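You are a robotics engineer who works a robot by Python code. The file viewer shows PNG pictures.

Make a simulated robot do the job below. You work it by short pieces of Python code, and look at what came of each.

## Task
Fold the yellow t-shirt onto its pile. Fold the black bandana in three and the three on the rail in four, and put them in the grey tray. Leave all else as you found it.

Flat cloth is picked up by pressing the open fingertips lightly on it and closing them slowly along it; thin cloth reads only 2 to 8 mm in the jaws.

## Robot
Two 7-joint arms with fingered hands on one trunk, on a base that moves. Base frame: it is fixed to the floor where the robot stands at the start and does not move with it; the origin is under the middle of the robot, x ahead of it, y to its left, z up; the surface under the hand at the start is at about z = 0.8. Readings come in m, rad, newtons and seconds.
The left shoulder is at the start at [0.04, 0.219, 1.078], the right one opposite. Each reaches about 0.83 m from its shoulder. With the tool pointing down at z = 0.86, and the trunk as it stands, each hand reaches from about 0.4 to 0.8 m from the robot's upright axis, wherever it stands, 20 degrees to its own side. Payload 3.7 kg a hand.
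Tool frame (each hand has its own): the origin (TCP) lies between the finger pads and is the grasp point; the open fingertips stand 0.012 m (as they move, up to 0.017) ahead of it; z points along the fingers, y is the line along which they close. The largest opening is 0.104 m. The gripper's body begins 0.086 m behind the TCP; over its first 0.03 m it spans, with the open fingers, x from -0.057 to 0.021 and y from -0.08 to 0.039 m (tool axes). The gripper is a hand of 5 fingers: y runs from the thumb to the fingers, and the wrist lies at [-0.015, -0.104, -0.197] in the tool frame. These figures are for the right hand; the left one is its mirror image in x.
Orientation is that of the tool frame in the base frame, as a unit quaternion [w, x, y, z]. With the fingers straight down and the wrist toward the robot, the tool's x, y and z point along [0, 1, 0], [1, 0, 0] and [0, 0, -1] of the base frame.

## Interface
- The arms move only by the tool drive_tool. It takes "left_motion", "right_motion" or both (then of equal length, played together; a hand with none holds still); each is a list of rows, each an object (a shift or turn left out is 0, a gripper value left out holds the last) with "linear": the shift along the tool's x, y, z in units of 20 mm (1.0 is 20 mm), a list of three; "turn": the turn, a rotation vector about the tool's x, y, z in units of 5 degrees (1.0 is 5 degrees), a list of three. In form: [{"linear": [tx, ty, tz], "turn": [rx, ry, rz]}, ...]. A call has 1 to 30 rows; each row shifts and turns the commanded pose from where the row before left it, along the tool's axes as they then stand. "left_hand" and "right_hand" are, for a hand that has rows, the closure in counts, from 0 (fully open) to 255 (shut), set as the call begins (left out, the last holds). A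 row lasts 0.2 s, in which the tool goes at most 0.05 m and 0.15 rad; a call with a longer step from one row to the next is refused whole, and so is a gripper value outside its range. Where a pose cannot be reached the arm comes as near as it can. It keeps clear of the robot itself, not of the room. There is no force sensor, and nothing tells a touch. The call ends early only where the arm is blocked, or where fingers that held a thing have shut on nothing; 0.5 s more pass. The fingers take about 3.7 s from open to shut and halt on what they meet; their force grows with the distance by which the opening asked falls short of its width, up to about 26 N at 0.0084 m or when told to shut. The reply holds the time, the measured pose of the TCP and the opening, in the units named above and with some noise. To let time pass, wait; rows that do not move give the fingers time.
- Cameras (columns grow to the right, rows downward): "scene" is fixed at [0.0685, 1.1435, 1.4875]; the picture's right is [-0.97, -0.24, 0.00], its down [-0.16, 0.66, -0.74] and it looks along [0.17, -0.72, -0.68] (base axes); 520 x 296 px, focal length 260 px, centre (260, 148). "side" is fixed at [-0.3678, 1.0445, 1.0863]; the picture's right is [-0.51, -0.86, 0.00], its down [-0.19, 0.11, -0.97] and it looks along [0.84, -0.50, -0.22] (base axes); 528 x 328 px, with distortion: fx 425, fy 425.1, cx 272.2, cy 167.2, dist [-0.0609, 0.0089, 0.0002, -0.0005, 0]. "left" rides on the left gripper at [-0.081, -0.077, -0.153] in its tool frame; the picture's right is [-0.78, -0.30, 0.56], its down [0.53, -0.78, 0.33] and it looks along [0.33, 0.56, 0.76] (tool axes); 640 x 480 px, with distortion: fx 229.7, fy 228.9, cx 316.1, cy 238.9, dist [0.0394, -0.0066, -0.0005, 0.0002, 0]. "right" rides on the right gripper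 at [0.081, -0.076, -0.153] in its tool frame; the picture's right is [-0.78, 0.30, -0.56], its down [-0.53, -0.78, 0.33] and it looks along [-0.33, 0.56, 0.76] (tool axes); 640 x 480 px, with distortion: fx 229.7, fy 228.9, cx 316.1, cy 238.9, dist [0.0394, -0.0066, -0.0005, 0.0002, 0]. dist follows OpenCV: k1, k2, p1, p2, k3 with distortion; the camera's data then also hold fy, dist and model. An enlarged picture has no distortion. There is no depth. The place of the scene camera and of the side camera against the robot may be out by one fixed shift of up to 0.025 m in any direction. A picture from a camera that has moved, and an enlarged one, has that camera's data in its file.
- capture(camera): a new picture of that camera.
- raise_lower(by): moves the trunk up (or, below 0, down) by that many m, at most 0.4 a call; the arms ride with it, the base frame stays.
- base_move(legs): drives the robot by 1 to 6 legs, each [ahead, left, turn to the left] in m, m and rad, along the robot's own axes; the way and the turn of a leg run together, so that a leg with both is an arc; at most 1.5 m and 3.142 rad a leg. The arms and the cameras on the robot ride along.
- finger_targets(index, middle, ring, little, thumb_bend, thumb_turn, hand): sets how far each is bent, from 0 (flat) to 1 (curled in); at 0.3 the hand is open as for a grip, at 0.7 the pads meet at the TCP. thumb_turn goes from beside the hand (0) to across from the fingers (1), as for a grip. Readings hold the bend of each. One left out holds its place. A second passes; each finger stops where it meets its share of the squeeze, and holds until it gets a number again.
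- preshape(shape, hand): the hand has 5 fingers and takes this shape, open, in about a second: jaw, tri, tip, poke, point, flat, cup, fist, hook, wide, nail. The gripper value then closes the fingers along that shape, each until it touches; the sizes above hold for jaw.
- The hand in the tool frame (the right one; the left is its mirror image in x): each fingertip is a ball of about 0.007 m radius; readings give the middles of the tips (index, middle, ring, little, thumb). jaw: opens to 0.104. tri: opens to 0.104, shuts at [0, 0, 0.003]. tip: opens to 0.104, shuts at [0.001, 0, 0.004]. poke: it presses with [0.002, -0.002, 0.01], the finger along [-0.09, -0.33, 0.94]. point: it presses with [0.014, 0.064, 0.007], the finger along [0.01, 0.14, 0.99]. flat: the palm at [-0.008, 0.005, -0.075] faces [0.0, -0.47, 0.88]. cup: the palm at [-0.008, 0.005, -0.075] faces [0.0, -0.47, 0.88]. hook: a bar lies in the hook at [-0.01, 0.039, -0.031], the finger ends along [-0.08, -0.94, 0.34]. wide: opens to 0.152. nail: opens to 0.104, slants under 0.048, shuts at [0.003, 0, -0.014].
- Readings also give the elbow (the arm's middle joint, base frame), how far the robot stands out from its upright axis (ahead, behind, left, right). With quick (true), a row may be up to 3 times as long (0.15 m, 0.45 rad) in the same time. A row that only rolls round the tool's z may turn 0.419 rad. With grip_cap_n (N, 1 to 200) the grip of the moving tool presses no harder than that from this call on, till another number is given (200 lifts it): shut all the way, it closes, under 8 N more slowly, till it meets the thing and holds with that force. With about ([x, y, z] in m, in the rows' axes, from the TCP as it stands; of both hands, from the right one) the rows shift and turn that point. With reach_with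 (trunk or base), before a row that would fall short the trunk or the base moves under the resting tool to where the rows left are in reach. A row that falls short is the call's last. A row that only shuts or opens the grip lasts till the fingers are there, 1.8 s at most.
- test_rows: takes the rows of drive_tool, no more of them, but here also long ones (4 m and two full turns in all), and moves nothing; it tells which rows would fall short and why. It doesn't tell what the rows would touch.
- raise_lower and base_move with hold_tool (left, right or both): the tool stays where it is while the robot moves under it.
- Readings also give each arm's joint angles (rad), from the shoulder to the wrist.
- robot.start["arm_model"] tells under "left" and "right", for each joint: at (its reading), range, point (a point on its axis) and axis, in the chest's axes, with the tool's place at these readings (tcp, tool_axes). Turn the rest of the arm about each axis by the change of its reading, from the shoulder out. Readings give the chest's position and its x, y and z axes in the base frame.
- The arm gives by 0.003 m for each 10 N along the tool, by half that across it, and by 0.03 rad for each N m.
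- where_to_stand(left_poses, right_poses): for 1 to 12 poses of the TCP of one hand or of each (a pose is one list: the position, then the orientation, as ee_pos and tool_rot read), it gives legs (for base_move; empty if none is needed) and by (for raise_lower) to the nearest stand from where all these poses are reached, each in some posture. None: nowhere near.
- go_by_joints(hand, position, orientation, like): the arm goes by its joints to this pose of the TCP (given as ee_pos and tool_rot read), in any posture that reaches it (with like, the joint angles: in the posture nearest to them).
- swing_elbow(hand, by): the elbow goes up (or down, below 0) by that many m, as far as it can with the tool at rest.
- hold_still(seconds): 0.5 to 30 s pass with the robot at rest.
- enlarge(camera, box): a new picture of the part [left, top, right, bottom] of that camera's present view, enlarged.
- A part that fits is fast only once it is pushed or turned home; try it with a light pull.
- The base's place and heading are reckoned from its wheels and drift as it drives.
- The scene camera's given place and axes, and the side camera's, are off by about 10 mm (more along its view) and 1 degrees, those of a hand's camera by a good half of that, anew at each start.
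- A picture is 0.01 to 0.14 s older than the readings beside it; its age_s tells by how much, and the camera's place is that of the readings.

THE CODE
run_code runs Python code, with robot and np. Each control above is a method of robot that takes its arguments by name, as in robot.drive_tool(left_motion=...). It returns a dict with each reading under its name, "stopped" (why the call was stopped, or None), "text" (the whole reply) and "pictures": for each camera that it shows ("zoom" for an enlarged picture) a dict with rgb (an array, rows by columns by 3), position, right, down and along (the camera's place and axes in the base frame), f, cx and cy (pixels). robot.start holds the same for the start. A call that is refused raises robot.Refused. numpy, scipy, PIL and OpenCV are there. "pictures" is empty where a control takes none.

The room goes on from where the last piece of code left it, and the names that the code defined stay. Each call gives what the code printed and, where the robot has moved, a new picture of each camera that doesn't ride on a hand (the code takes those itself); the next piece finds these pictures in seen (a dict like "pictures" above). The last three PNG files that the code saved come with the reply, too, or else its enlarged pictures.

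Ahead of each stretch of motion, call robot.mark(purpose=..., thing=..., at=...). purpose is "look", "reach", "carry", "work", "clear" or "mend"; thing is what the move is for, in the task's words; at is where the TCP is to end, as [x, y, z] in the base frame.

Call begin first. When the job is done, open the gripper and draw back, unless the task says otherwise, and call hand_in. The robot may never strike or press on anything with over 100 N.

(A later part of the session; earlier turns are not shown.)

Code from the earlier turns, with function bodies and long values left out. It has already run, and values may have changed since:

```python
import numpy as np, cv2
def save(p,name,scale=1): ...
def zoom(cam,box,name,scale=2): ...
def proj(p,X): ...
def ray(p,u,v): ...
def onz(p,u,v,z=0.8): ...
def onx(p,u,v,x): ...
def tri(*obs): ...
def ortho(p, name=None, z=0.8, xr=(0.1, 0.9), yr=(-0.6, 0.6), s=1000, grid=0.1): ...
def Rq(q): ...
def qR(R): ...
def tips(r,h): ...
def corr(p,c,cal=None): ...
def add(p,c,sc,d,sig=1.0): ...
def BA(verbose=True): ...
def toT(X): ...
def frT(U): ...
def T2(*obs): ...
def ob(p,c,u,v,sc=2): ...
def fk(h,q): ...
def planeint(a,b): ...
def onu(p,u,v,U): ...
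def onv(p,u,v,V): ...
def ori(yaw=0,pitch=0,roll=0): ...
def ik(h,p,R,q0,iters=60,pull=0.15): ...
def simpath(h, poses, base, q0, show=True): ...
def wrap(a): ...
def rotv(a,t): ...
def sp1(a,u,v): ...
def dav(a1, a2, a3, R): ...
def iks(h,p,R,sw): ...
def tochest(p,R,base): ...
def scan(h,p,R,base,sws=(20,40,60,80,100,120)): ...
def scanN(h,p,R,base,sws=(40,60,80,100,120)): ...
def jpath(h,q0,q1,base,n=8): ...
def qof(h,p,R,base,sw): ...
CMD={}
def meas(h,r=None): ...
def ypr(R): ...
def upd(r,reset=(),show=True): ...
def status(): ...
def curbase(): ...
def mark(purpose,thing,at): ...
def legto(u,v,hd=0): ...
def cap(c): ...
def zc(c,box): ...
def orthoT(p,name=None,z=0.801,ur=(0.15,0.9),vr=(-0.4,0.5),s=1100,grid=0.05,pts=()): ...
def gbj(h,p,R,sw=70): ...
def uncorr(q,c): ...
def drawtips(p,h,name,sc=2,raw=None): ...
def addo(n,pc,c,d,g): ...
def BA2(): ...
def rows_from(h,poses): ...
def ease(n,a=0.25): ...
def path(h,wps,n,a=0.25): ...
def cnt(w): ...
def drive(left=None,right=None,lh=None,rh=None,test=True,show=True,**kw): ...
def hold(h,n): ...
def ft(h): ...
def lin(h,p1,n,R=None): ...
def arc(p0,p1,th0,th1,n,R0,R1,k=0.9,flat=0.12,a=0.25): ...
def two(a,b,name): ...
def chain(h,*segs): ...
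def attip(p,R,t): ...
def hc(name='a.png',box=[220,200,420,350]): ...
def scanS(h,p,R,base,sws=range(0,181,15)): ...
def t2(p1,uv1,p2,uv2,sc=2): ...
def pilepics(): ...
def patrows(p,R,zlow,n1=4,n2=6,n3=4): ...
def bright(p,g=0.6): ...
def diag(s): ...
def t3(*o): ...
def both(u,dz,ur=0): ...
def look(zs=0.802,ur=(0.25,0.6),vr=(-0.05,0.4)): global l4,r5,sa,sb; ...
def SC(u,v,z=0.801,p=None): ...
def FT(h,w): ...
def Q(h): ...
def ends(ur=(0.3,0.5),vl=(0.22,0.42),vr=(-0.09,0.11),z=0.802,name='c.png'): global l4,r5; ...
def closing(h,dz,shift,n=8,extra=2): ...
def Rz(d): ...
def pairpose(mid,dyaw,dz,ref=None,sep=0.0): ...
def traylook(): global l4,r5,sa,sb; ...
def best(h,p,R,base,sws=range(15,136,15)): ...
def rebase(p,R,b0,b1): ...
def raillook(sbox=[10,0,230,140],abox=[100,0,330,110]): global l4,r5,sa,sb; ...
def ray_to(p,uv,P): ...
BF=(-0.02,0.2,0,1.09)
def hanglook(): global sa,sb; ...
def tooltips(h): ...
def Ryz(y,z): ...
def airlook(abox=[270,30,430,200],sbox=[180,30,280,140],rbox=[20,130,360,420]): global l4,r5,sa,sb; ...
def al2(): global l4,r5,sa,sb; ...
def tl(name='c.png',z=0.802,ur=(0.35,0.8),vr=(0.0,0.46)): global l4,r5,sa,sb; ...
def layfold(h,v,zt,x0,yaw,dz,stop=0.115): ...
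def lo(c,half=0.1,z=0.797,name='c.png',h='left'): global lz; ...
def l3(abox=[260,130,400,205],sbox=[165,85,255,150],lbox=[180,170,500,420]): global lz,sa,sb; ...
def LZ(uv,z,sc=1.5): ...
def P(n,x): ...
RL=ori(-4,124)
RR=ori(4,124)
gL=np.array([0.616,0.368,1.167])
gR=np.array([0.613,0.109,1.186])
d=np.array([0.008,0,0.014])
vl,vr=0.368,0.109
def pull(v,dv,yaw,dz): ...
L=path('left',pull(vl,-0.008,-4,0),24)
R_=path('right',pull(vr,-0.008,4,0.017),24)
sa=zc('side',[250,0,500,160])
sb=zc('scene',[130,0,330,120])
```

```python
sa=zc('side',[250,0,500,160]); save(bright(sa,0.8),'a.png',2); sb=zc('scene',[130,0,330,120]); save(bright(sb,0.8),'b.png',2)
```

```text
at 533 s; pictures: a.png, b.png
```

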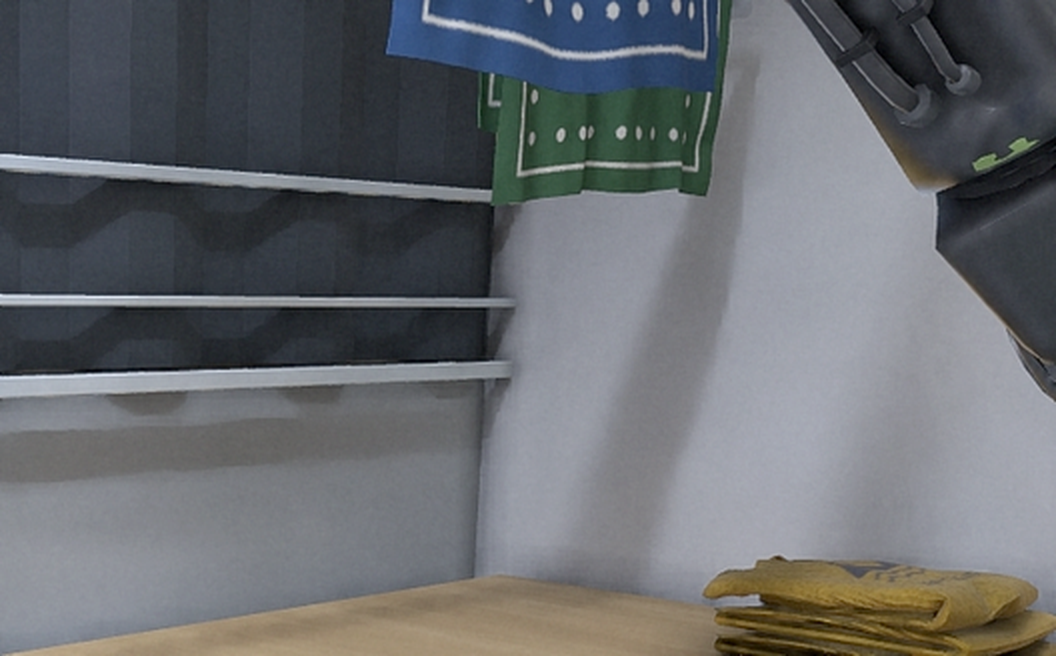

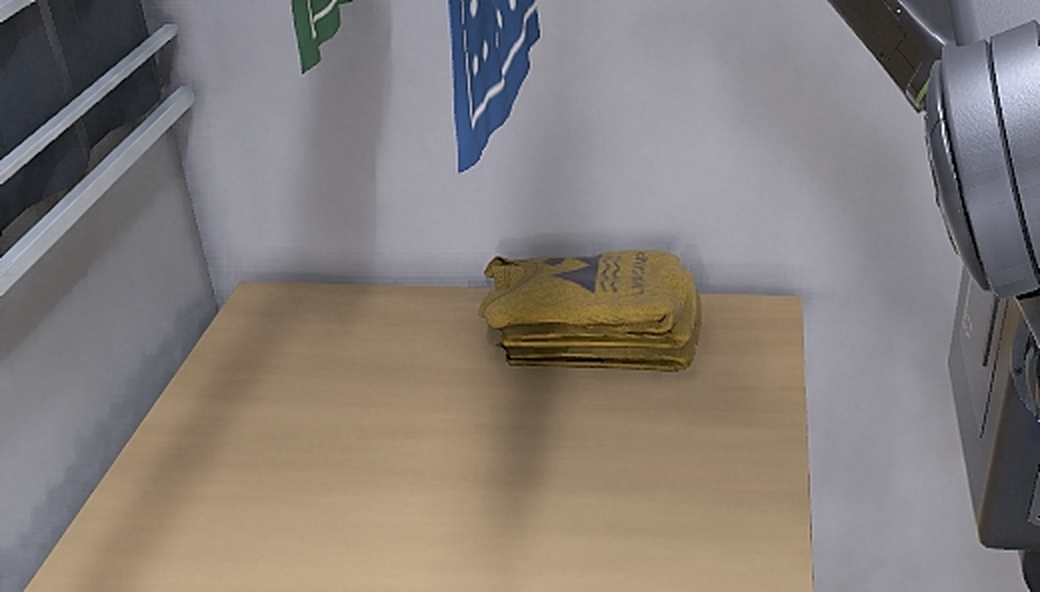

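```python
print(toT(onv(sa,387/2,52/2,0.385)) if False else '', onv(sa,387/2,52/2,0.385), onv(sa,714/2,90/2,0.075), onv(sa,590/2,93/2,0.21))
vl,vr=0.355,0.095
L=path('left',[([0.392,vl,1.120],ori(-4,20))],20); R_=path('right',[([0.392,vr,1.120+0.016],ori(4,20))],20)
mark('carry','blue bandana down to the table',L[-1][0])
drive(left=L,right=R_)
hanglook(); l4,r5=hc('c.png',[190,170,470,380])
```

```text
[0.4111 0.385  1.1981] [0.4122 0.075  1.2032] [0.4095 0.21   1.1912]
t 537.5 stopped None base [-0.0192  0.2039] -0.2 chest z 1.089
  left [0.3929 0.3529 1.12  ] [-3.7 20.2  0. ] d_cmd [ 0.9 -2.1 -0. ] w 0.0 elb [0.17 0.66 1.23] q [ 2.32  0.93 -1.61  2.33  1.3  -1.44  1.38]
  right [0.3917 0.0957 1.1356] [ 4.2 19.9  0. ] d_cmd [-0.3  0.7 -0.4] w 0.0 elb [ 0.24 -0.21  1.2 ] q [ 1.99  0.72 -1.2   2.25  1.23 -1.74  1.37]
at 538 s; pictures: scene, side, a.png, b.png, c.png
```

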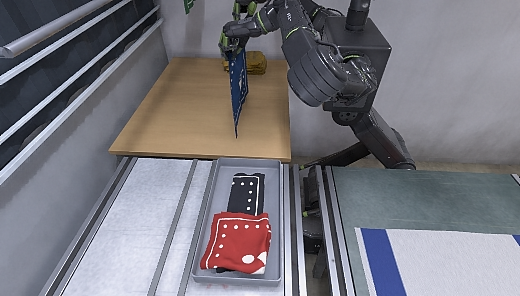

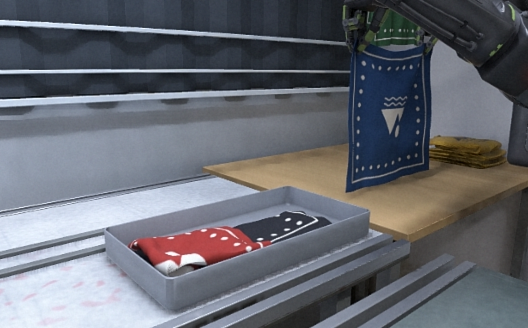

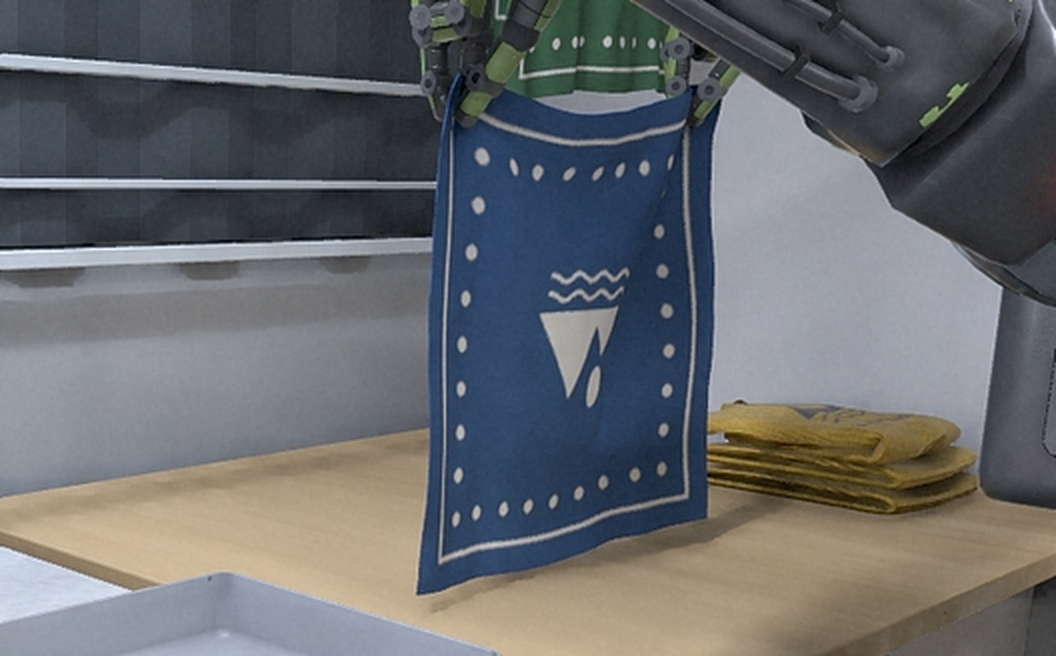

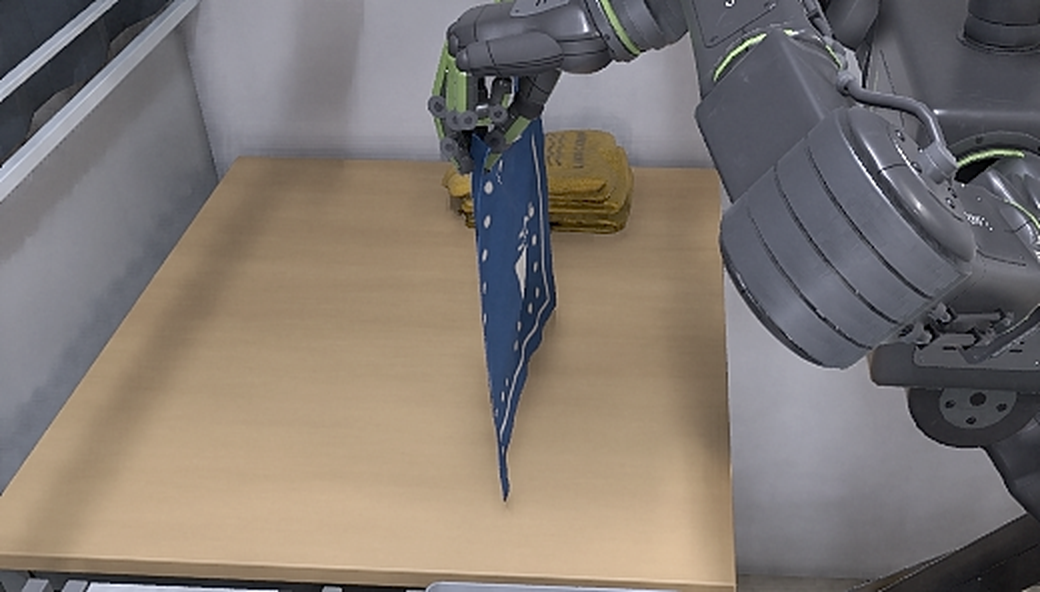

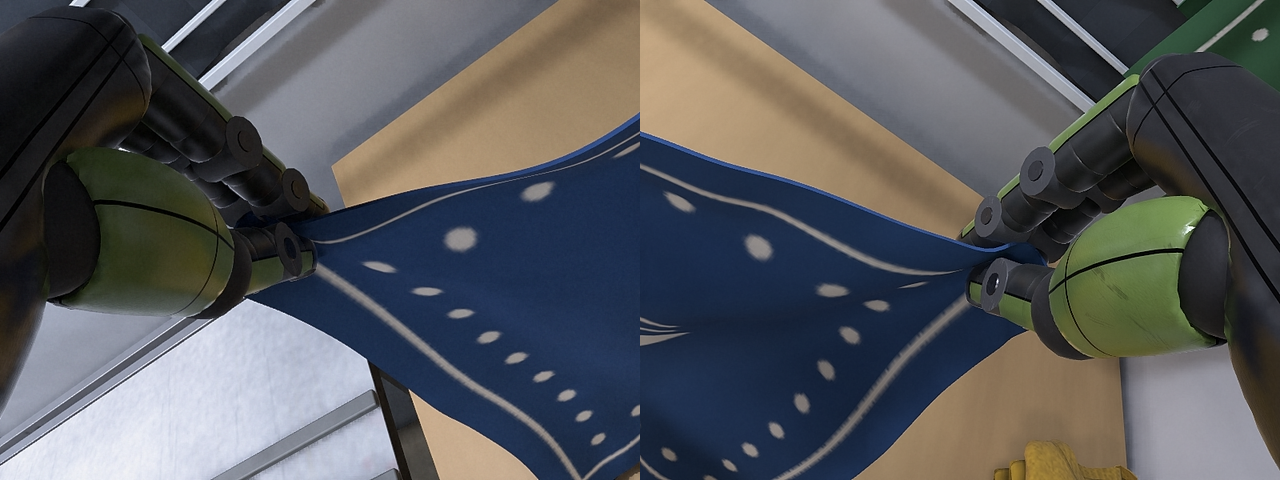

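```python
P('Lc',t2(sb,(505,503),sa,(417,594))); P('Rc',t2(sb,(556,318),sa,(707,517)))
P('Lline bottom',t2(sb,(507,450),sa,(441,560)))
print(onv(sa,417/2,594/2,0.377), onv(sa,707/2,517/2,0.07))
print('top L line', onv(sa,456/2,115/2,0.352),'top hem',onv(sa,458/2,73/2,0.372), 'R top',onv(sa,688/2,122/2,0.09),onv(sa,690/2,88/2,0.09))
hanglook()
```

```text
Lc [0.3909 0.3755 0.815 ] [0.0002 0.0002]
Rc [0.3711 0.0627 0.819 ] [0.0066 0.0066]
Lline bottom [0.3974 0.335  0.8346] [0.008 0.008]
[0.3898 0.377  0.8154] [0.3615 0.07   0.826 ]
top L line [0.3971 0.352  1.117 ] top hem [0.381  0.372  1.1402] R top [0.3938 0.09   1.1198] [0.3945 0.09   1.1437]
at 538 s; pictures: a.png, b.png
```

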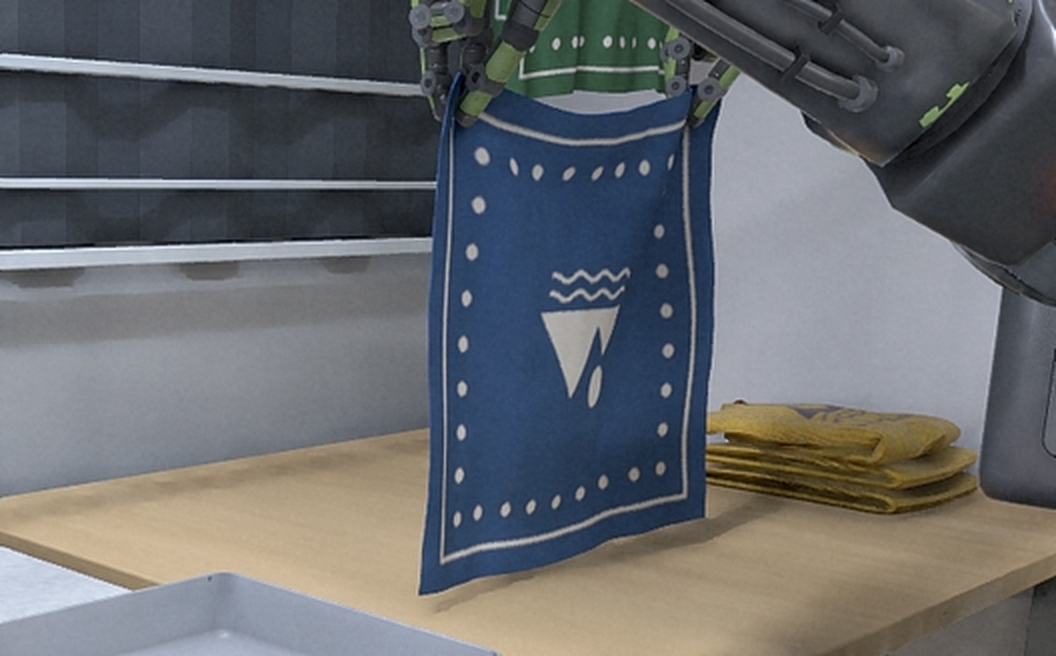

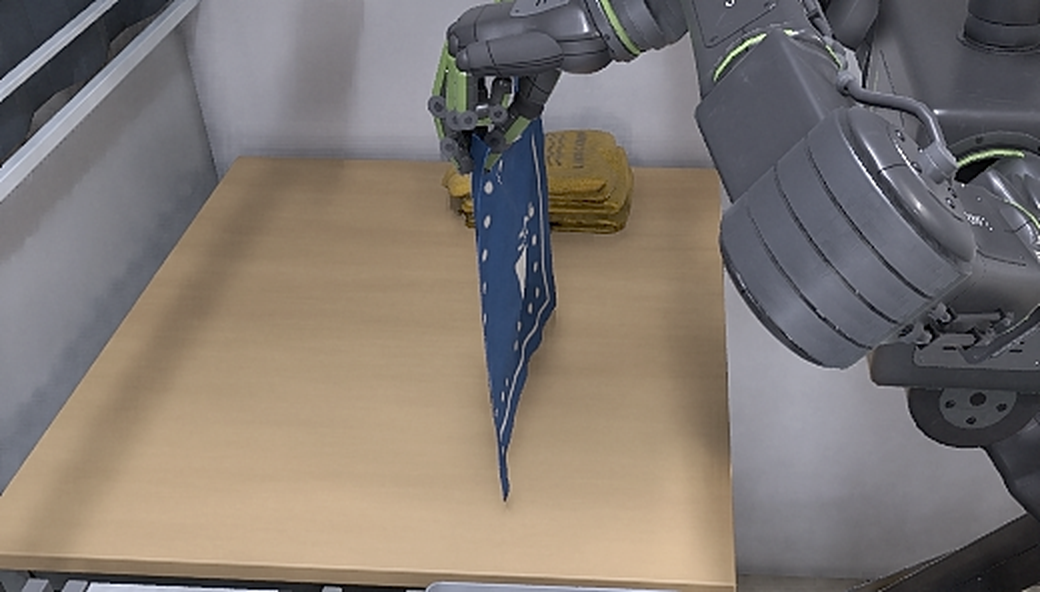

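```python
L=layfold('left',vl,1.105,0.392,-4,0); R_=layfold('right',vr,1.117,0.392,4,0.012)
mark('work','blue bandana, first fold',L[-1][0])
drive(left=L,right=R_)
tl()
```

```text
t 544.8 stopped None base [-0.0192  0.2039] -0.2 chest z 1.0898
  left [0.508  0.3517 0.8499] [-4.1 41.9 -0.1] d_cmd [ 1.  -3.3 -0.1] w 0.0 elb [0.23 0.65 1.04] q [ 1.36  0.85 -1.93  2.15 -0.32 -1.28  1.88]
  right [0.5063 0.0958 0.862 ] [ 3.9 41.9  0.4] d_cmd [-0.7  0.8 -0. ] w 0.0 elb [ 0.24 -0.22  0.99] q [ 1.14  0.75 -1.65  2.14 -0.3  -1.34  1.67]
at 545 s; pictures: scene, side, a.png, b.png, c.png
```

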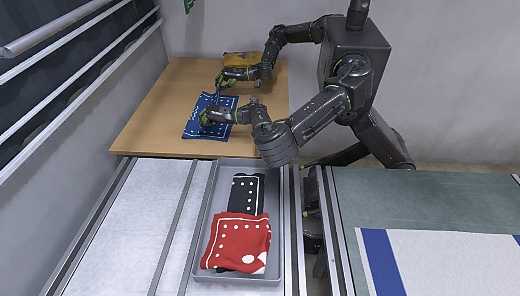

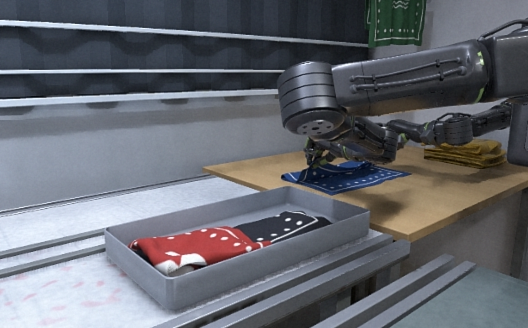

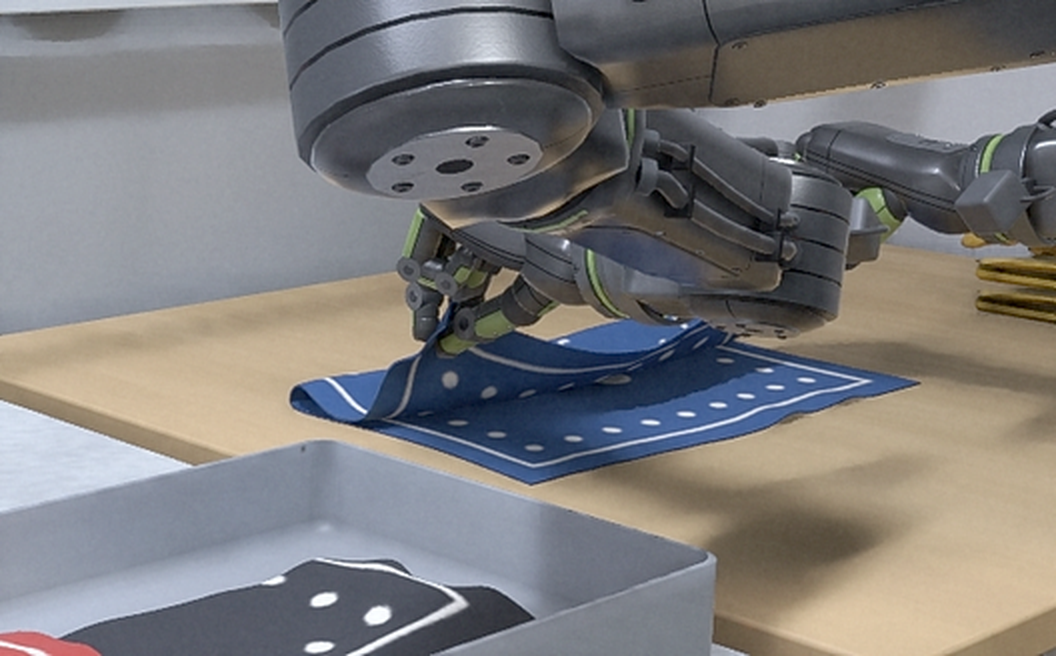

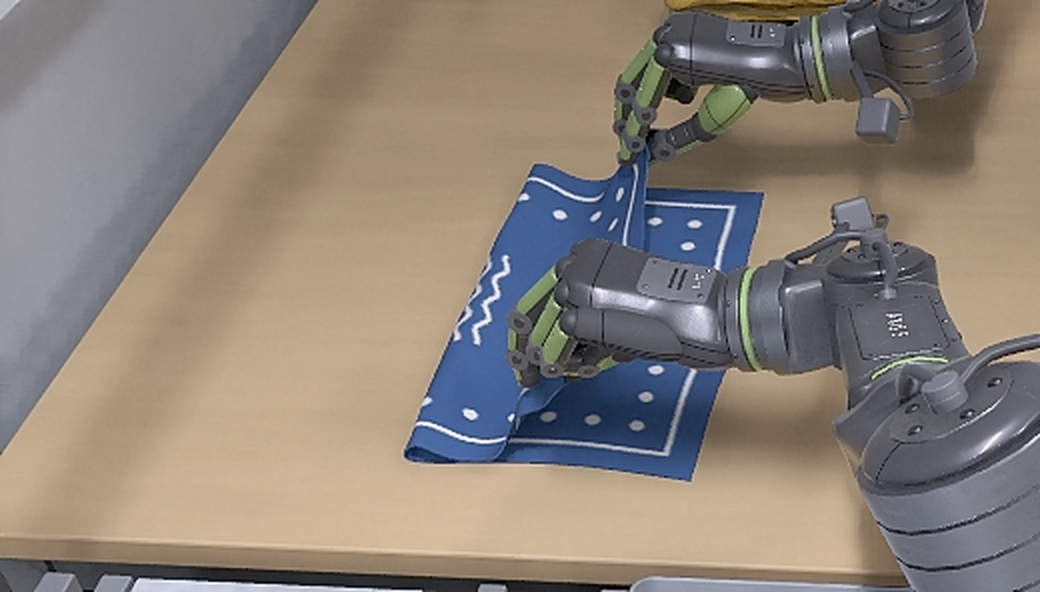

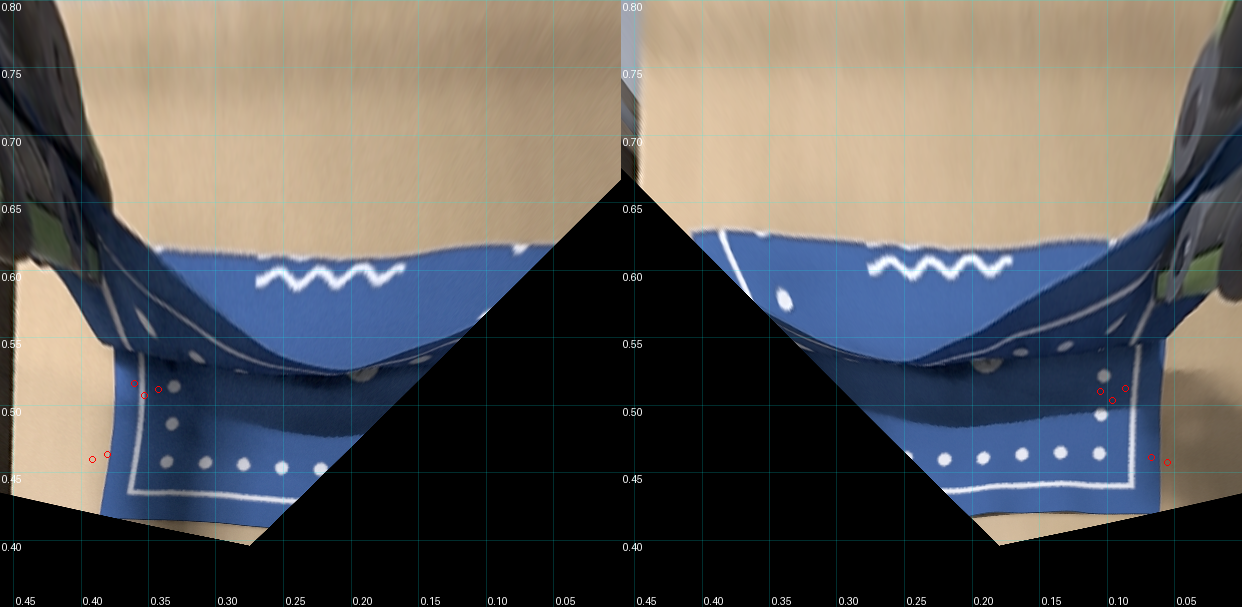

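```python
L=path('left',[([0.468,0.360,0.838],ori(-4,44)),([0.432,0.363,0.820],ori(-4,46))],8)
R_=path('right',[([0.470,0.092,0.850],ori(4,44)),([0.437,0.088,0.832],ori(4,46))],8)
mark('work','blue bandana, first fold',L[-1][0])
drive(left=L,right=R_)
tl()
```

```text
t 546.8 stopped None base [-0.0192  0.2039] -0.2 chest z 1.0901
  left [0.4326 0.3596 0.8193] [-4.  46.  -0.1] d_cmd [ 0.6 -3.4 -0.7] w 0.0 elb [0.21 0.66 1.  ] q [ 1.18  0.9  -2.04  2.28 -0.64 -1.48  1.94]
  right [0.4362 0.0896 0.8326] [ 3.8 45.8  0.5] d_cmd [-0.8  1.6  0.6] w 0.0 elb [ 0.21 -0.23  0.96] q [ 0.99  0.79 -1.76  2.27 -0.6  -1.49  1.73]
at 547 s; pictures: scene, side, a.png, b.png, c.png
```

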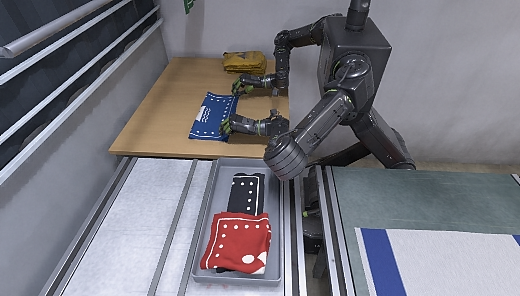

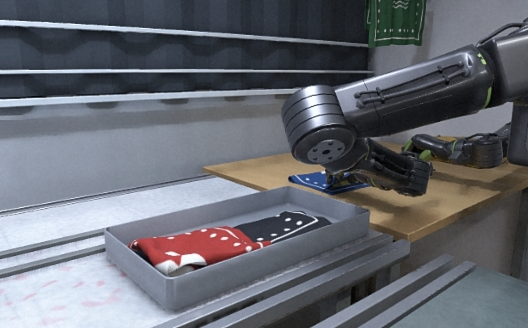

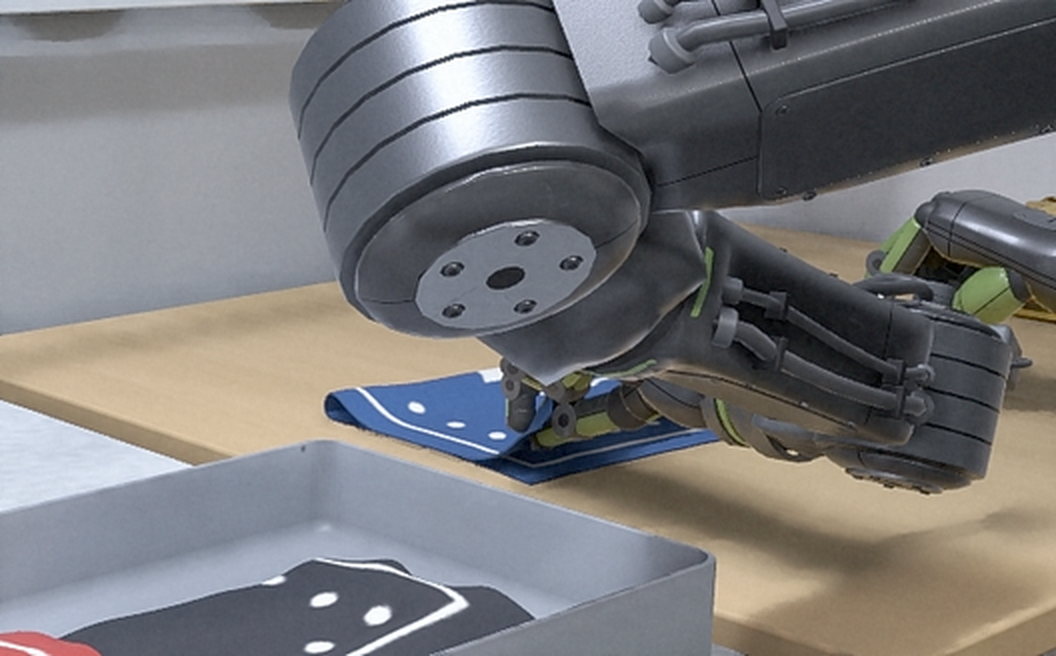

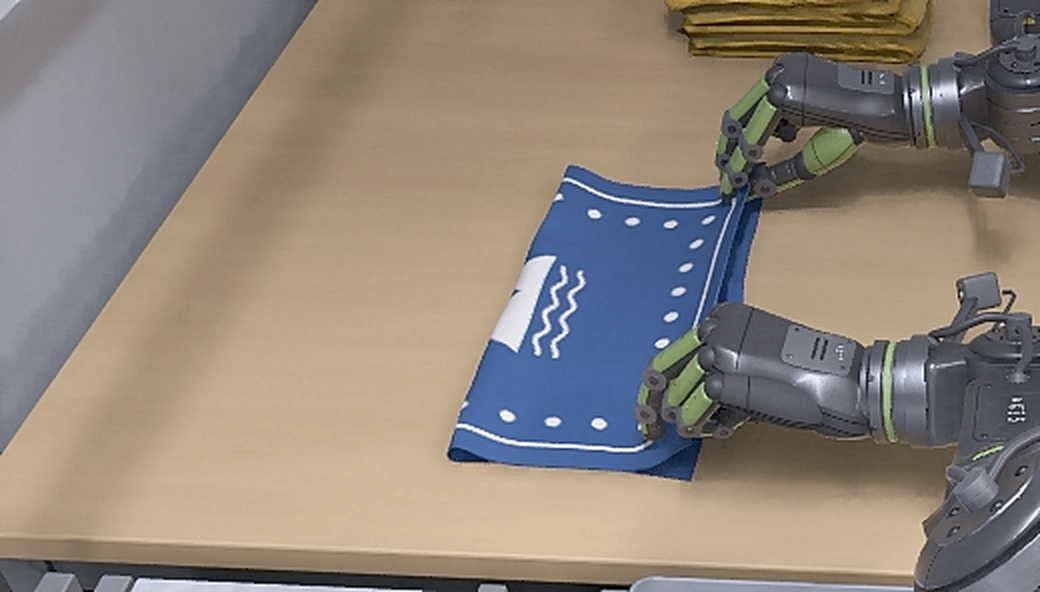

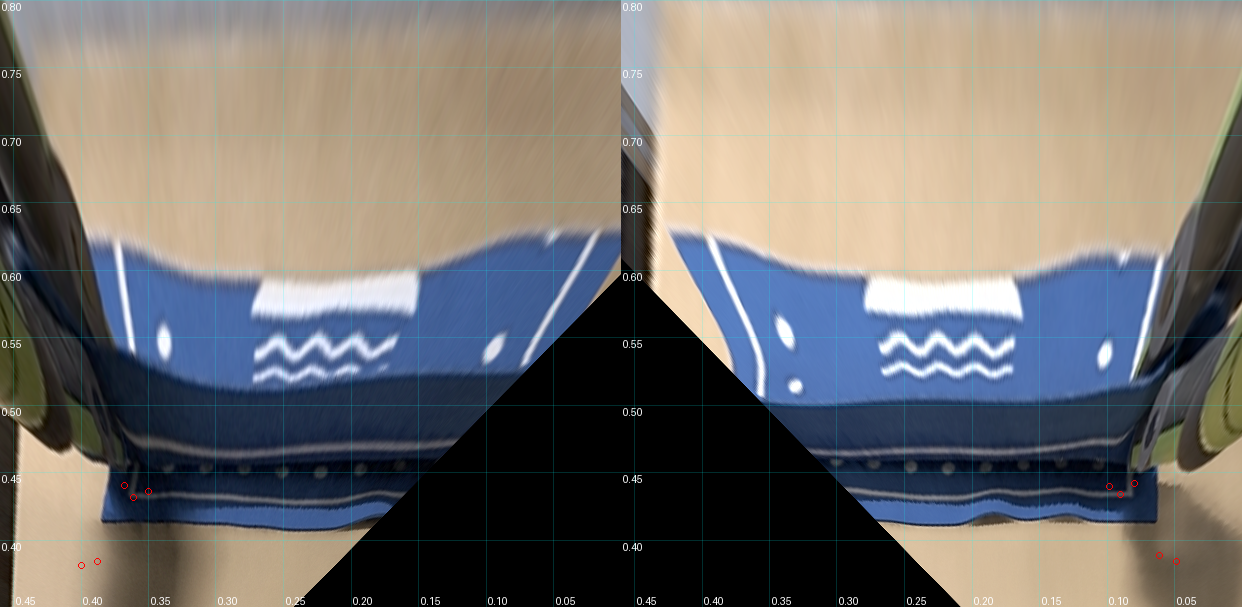

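```python
print(BF)
for base in [BF,(-0.019,0.05,0,1.09),(-0.019,0.204,20,1.09),(-0.019,0.204,0,1.2),(-0.019,0.12,0,1.09)]:
    print('base',base)
    for yaw,ps in [(-90,(0,20,35)),(90,(-10,-22,-34)),(90,(0,-10,-20))]:
        print('  ',yaw,ps,[best('left',p,ori(yaw,pt),base) for p,pt in zip([(0.325,0.53,0.99),(0.325,0.61,0.92),(0.325,0.69,0.85)],ps)])
    print('   centre',[ (y,best('left',(0.495,0.222,0.806),ori(y,0),base)) for y in (-90,90)])
```

```text
(-0.02, 0.2, 0, 1.09)
base (-0.02, 0.2, 0, 1.09)
   -90 (0, 20, 35) ['D0.40 m0.39@75', 'D0.48 m0.33@90', 'D0.59 m0.00@105']
   90 (-10, -22, -34) ['D0.32 m0.14@105', 'D0.34 m0.14@90', 'D0.42 m0.25@75']
   90 (0, -10, -20) ['D0.31 m0.11@120', 'D0.32 m0.07@90', 'D0.38 m0.31@90']
   centre [(-90, 'D0.51 m0.85@90'), (90, 'D0.56 m0.23@120')]
base (-0.019, 0.05, 0, 1.09)
   -90 (0, 20, 35) ['D0.50 m0.11@75', 'D0.60   --   ', 'D0.71   --   ']
   90 (-10, -22, -34) ['D0.37   --   ', 'D0.44 m0.15@75', 'D0.53 m0.49@90']
   90 (0, -10, -20) ['D0.34   --   ', 'D0.40 m0.10@75', 'D0.49 m0.36@75']
   centre [(-90, 'D0.50 m0.82@90'), (90, 'D0.49 m0.34@120')]
base (-0.019, 0.204, 20, 1.09)
   -90 (0, 20, 35) ['D0.46 m0.52@90', 'D0.53 m0.33@90', 'D0.63   --   ']
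   90 (-10, -22, -34) ['D0.39 m0.36@120', 'D0.41 m0.45@105', 'D0.47 m0.55@105']
   90 (0, -10, -20) ['D0.38 m0.28@135', 'D0.39 m0.31@105', 'D0.44 m0.55@105']
   centre [(-90, 'D0.58 m0.26@90'), (90, 'D0.62   --   ')]
base (-0.019, 0.204, 0, 1.2)
   -90 (0, 20, 35) ['D0.39 m0.60@90', 'D0.50 m0.47@90', 'D0.62   --   ']
   90 (-10, -22, -34) ['D0.29 m0.24@105', 'D0.34 m0.37@90', 'D0.43 m0.81@105']
   90 (0, -10, -20) ['D0.29 m0.11@120', 'D0.32 m0.23@105', 'D0.40 m0.66@105']
   centre [(-90, 'D0.54 m0.76@90'), (90, 'D0.59 m0.19@90')]
base (-0.019, 0.12, 0, 1.09)
   -90 (0, 20, 35) ['D0.45 m0.25@75', 'D0.54 m0.14@105', 'D0.65   --   ']
   90 (-10, -22, -34) ['D0.34   --   ', 'D0.39 m0.08@75', 'D0.48 m0.29@75']
   90 (0, -10, -20) ['D0.32 m0.04@105', 'D0.36   --   ', 'D0.43 m0.26@75']
   centre [(-90, 'D0.50 m0.87@90'), (90, 'D0.52 m0.31@120')]
at 547 s; pictures: none, as the robot has not moved
```

```python
for base in [BF,(-0.019,0.204,0,1.15),(-0.019,0.204,0,1.2),(-0.019,0.204,15,1.09)]:
    print('base',base)
    for yaw,ps in [(-90,(-10,-22,-34)),(-90,(-5,-15,-25)),(-90,(0,0,0))]:
        print('  ',yaw,ps,[best('left',p,ori(yaw,pt),base) for p,pt in zip([(0.325,0.70,0.99),(0.325,0.62,0.92),(0.325,0.545,0.86)],ps)])
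b=curbase(); print(b)
poses=[((0.397,0.363,0.836),ori(-4,46)),((0.40,0.35,0.89),ori(-20,35)),((0.47,0.26,0.89),ori(-70,8)),((0.495,0.222,0.806),ori(-90,1)),((0.495,0.222,0.90),ori(-90,-5)),((0.47,0.27,1.02),ori(-90,-10)),((0.36,0.50,1.04),ori(-90,-10)),((0.325,0.70,1.02),ori(-90,-10)),((0.325,0.70,0.99),ori(-90,-10)),((0.325,0.62,0.92),ori(-90,-22)),((0.325,0.545,0.86),ori(-90,-30))]
q=simpath('left',poses,b,Q('left'))
print(np.array([j['range'] for j in robot.start['arm_model']['left']['joints']]) if 'joints' in robot.start['arm_model']['left'] else robot.start['arm_model']['left'].keys())
```

```text
base (-0.02, 0.2, 0, 1.09)
   -90 (-10, -22, -34) ['D0.49 m0.10@75', 'D0.40 m0.25@90', 'D0.34 m0.41@90']
   -90 (-5, -15, -25) ['D0.50 m0.09@75', 'D0.41 m0.28@75', 'D0.35 m0.46@90']
   -90 (0, 0, 0) ['D0.51 m0.07@75', 'D0.45 m0.30@75', 'D0.40 m0.66@90']
base (-0.019, 0.204, 0, 1.15)
   -90 (-10, -22, -34) ['D0.48 m0.18@75', 'D0.39 m0.55@90', 'D0.34 m0.43@90']
   -90 (-5, -15, -25) ['D0.49 m0.17@75', 'D0.41 m0.56@90', 'D0.35 m0.48@90']
   -90 (0, 0, 0) ['D0.50 m0.19@90', 'D0.44 m0.54@90', 'D0.40 m0.69@90']
base (-0.019, 0.204, 0, 1.2)
   -90 (-10, -22, -34) ['D0.47 m0.42@90', 'D0.39 m0.61@90', 'D0.36 m0.48@105']
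   -90 (-5, -15, -25) ['D0.49 m0.39@90', 'D0.41 m0.63@90', 'D0.37 m0.53@105']
   -90 (0, 0, 0) ['D0.50 m0.35@90', 'D0.45 m0.60@90', 'D0.42 m0.75@90']
base (-0.019, 0.204, 15, 1.09)
   -90 (-10, -22, -34) ['D0.52 m0.36@105', 'D0.44 m0.46@105', 'D0.39 m0.60@105']
   -90 (-5, -15, -25) ['D0.53 m0.32@105', 'D0.45 m0.47@90', 'D0.40 m0.57@105']
   -90 (0, 0, 0) ['D0.55 m0.27@105', 'D0.48 m0.46@90', 'D0.44 m0.67@90']
(np.float64(-0.0219), np.float64(0.2021), np.float64(-0.2045626164460755), np.float64(1.0901))
left [0.397 0.363 0.836] err 0.000 q [ 1.13  0.96 -2.03  2.41 -0.7  -1.54  1.87] elb [0.19 0.67 1.  ] wr [0.18 0.39 0.9 ]
left [0.4  0.35 0.89] err 0.006 q [ 1.39  1.2  -1.88  2.51 -0.19 -1.    1.63] elb [0.15 0.71 1.06] wr [0.22 0.43 0.99]
left [0.47 0.26 0.89] err 0.037 q [ 2.22  0.4  -2.57  1.75  0.32  0.34  1.57] elb [0.26 0.53 1.26] wr [0.44 0.37 1.08]
left [0.495 0.222 0.806] err 0.000 q [ 1.88  0.22 -2.48  1.31 -0.05  0.64  1.63] elb [0.32 0.48 1.17] wr [0.51 0.33 1.  ]
left [0.495 0.222 0.9  ] err 0.000 q [ 2.08  0.21 -2.43  1.33 -0.22  0.8   1.91] elb [0.3  0.47 1.23] wr [0.51 0.31 1.11]
left [0.47 0.27 1.02] err 0.000 q [ 2.28  0.36 -2.28  1.39 -0.43  1.08  2.14] elb [0.26 0.52 1.28] wr [0.48 0.34 1.23]
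left [0.36 0.5  1.04] err 0.000 q [ 2.4   1.16 -2.09  1.76 -0.82  1.51  2.15] elb [0.12 0.7  1.19] wr [0.37 0.57 1.25]
left [0.325 0.7   1.02 ] err 0.000 q [ 2.31  1.44 -1.96  1.38 -1.04  1.92  1.68] elb [0.07 0.73 1.13] wr [0.34 0.77 1.23]
left [0.325 0.7   0.99 ] err 0.000 q [ 2.25  1.47 -1.97  1.42 -1.06  1.86  1.66] elb [0.06 0.73 1.12] wr [0.34 0.77 1.2 ]
left [0.325 0.62  0.92 ] err 0.000 q [ 2.1   1.48 -1.97  1.87 -1.25  1.58  1.97] elb [0.06 0.73 1.11] wr [0.34 0.64 1.14]
left [0.325 0.545 0.86 ] err 0.000 q [ 1.91  1.32 -1.98  2.08 -1.45  1.37  2.31] elb [0.11 0.72 1.12] wr [0.34 0.54 1.08]
dict_keys(['at', 'range', 'point', 'axis', 'slides', 'tcp', 'tool_axes'])
at 547 s; pictures: none, as the robot has not moved
```

```python
print(np.round(robot.start['arm_model']['left']['range'],2))
for n,uv in [('near L',(691,480)),('near R',(762,193)),('far L',(447,461)),('far R',(568,167))]: print(n,SC(*uv,z=0.803 if 'near' in n else 0.808).round(3))
```

```text
[[-1.15  2.97]
 [-0.4   2.57]
 [-2.57  2.57]
 [ 0.03  2.51]
 [-2.86  2.86]
 [-2.01  2.01]
 [-3.    3.  ]]
near L [0.425 0.382 0.803]
near R [0.422 0.057 0.803]
far L [0.577 0.38  0.808]
far R [0.574 0.039 0.808]
at 547 s; pictures: none, as the robot has not moved
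```

```python
def relrows(h):
    p,R=CMD[h]; p1=p+R[:,1]*0.010
    return chain(h,([(p1,R)],5),([(p1+[-0.035,0,0.016],R)],5))
L=relrows('left'); R_=relrows('right')
# test the onward path too
sv=dict(CMD)
CMD['left']=L[-1]; CMD['right']=R_[-1]
for name,wps in [('A',[((0.41,0.34,0.90),ori(-20,30)),((0.46,0.27,0.90),ori(-60,8)),((0.493,0.226,0.865),ori(-90,1))]),('B',[((0.42,0.34,0.90),ori(-10,15)),((0.46,0.27,0.90),ori(-50,-5)),((0.493,0.226,0.865),ori(-90,1))])]:
    L2=path('left',wps,20)
    c=CMD['left']; CMD['left']=sv['left']
    print(name,robot.test_rows(left_motion=rows_from('left',L+L2))['text'][:400]); CMD['left']=c
    simpath('left',L[-1:]+L2[1::2],curbase(),Q('left'))
CMD.update(sv)
```

```text
A left hand would fall short: row 14 (row 14: joint 4 at its end (1 is at the shoulder); short by 0.011 m and 0.052 rad; another posture of the arm reaches the last pose; with reach_with the robot looks for a place from which the rows are in reach)
left fingertips at the last pose, as now bent (base frame): [[0.444, 0.296, 0.861], [0.462, 0.298, 0.859], [0.476, 0.31, 0.93], [0.488, 0.313, 0.935], [0
left [0.404 0.363 0.843] err 0.000 q [ 1.15  0.96 -2.02  2.41 -0.67 -1.53  1.87] elb [0.19 0.67 1.  ] wr [0.19 0.39 0.91]
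left [0.404 0.358 0.86 ] err 0.000 q [ 1.22  1.03 -1.97  2.47 -0.54 -1.41  1.8 ] elb [0.19 0.68 1.02] wr [0.2  0.4  0.93]
left [0.406 0.35  0.887] err 0.007 q [ 1.35  1.11 -1.88  2.51 -0.24 -1.21  1.67] elb [0.17 0.69 1.05] wr [0.22 0.41 0.98]
left [0.411 0.337 0.9  ] err 0.000 q [ 1.52  1.14 -1.84  2.48  0.13 -0.97  1.49] elb [0.17 0.7  1.08] wr [0.24 0.42 1.02]
left [0.421 0.32  0.9  ] err 0.000 q [ 1.65  1.1  -1.87  2.36  0.44 -0.75  1.23] elb [0.18 0.69 1.1 ] wr [0.28 0.42 1.04]
left [0.436 0.3   0.9  ] err 0.000 q [ 1.8   0.99 -1.96  2.2   0.83 -0.57  0.88] elb [0.21 0.67 1.13] wr [0.33 0.42 1.06]
left [0.452 0.28  0.9  ] err 0.000 q [ 1.92  0.83 -2.08  2.    1.42 -0.44  0.34] elb [0.23 0.64 1.16] wr [0.38 0.4  1.07]
left [0.466 0.262 0.898] err 0.000 q [ 1.84  0.73 -1.96  1.8   1.88 -0.57 -0.22] elb [0.26 0.62 1.15] wr [0.43 0.38 1.08]
left [0.479 0.245 0.886] err 0.000 q [ 1.71  0.63 -1.83  1.61  2.04 -0.75 -0.57] elb [0.28 0.59 1.12] wr [0.47 0.36 1.08]
left [0.488 0.233 0.873] err 0.000 q [ 1.64  0.54 -1.76  1.46  2.11 -0.87 -0.77] elb [0.3  0.56 1.11] wr [0.49 0.35 1.07]
left [0.493 0.226 0.865] err 0.000 q [ 1.61  0.48 -1.73  1.37  2.13 -0.95 -0.88] elb [0.31 0.55 1.1 ] wr [0.51 0.33 1.06]
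B every row is in reach
left fingertips at the last pose, as now bent (base frame): [[0.444, 0.296, 0.861], [0.462, 0.298, 0.859], [0.476, 0.31, 0.93], [0.488, 0.313, 0.935], [0.452, 0.306, 0.861]]
left [0.404 0.363 0.843] err 0.000 q [ 1.15  0.96 -2.02  2.41 -0.67 -1.53  1.87] elb [0.19 0.67 1.  ] wr [0.19 0.39 0.91]
left [0.406 0.36  0.858] err 0.000 q [ 1.22  1.   -1.94  2.47 -0.45 -1.46  1.78] elb [0.19 0.67 1.02] wr [0.2  0.39 0.94]
left [0.411 0.354 0.882] err 0.000 q [ 1.38  1.02 -1.82  2.51 -0.02 -1.37  1.65] elb [0.2  0.68 1.05] wr [0.22 0.39 1.  ]
left [0.419 0.342 0.9  ] err 0.000 q [ 1.57  0.98 -1.72  2.42  0.52 -1.28  1.48] elb [0.21 0.67 1.09] wr [0.27 0.38 1.06]
left [0.43  0.324 0.9  ] err 0.000 q [ 1.66  0.94 -1.73  2.28  0.8  -1.09  1.2 ] elb [0.22 0.66 1.11] wr [0.31 0.38 1.08]
left [0.443 0.299 0.9  ] err 0.000 q [ 1.72  0.84 -1.75  2.1   1.1  -0.96  0.84] elb [0.24 0.64 1.12] wr [0.35 0.37 1.09]
left [0.457 0.275 0.9  ] err 0.000 q [ 1.75  0.71 -1.75  1.88  1.44 -0.92  0.43] elb [0.27 0.61 1.13] wr [0.4  0.35 1.1 ]
left [0.469 0.257 0.897] err 0.000 q [ 1.69  0.65 -1.71  1.73  1.66 -0.9   0.02] elb [0.28 0.59 1.12] wr [0.44 0.35 1.1 ]
left [0.48  0.241 0.884] err 0.000 q [ 1.6   0.58 -1.64  1.58  1.83 -0.93 -0.38] elb [0.29 0.58 1.1 ] wr [0.47 0.34 1.08]
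left [0.489 0.231 0.872] err 0.000 q [ 1.54  0.52 -1.59  1.45  1.94 -0.99 -0.67] elb [0.3  0.56 1.08] wr [0.49 0.34 1.07]
left [0.493 0.226 0.865] err 0.000 q [ 1.5   0.48 -1.56  1.37  1.99 -1.04 -0.82] elb [0.31 0.55 1.07] wr [0.51 0.33 1.06]
at 547 s; pictures: scene, side
```

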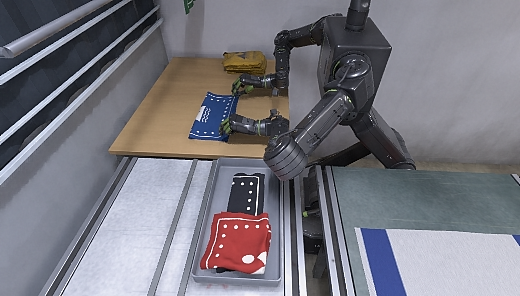

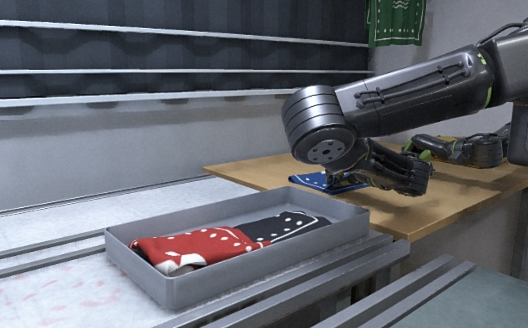

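```python
mark('clear','blue bandana',L[-1][0])
drive(left=L,right=R_,lh=cnt(0.036),rh=cnt(0.036))
tl()
```

```text
t 549.4 stopped None base [-0.0192  0.2039] -0.2 chest z 1.0888
  left [0.4046 0.3592 0.8431] [-3.8 46.1 -0.3] d_cmd [ 0.7 -3.3 -0.1] w 0.0354 elb [0.2  0.67 1.01] q [ 1.19  0.93 -2.05  2.42 -0.65 -1.56  1.87]
  right [0.4082 0.0893 0.8553] [ 3.9 45.8  0.3] d_cmd [-0.7  0.8  0.1] w 0.0366 elb [ 0.21 -0.23  0.96] q [ 0.99  0.8  -1.77  2.4  -0.6  -1.59  1.67]
at 549 s; pictures: scene, side, a.png, b.png, c.png
```

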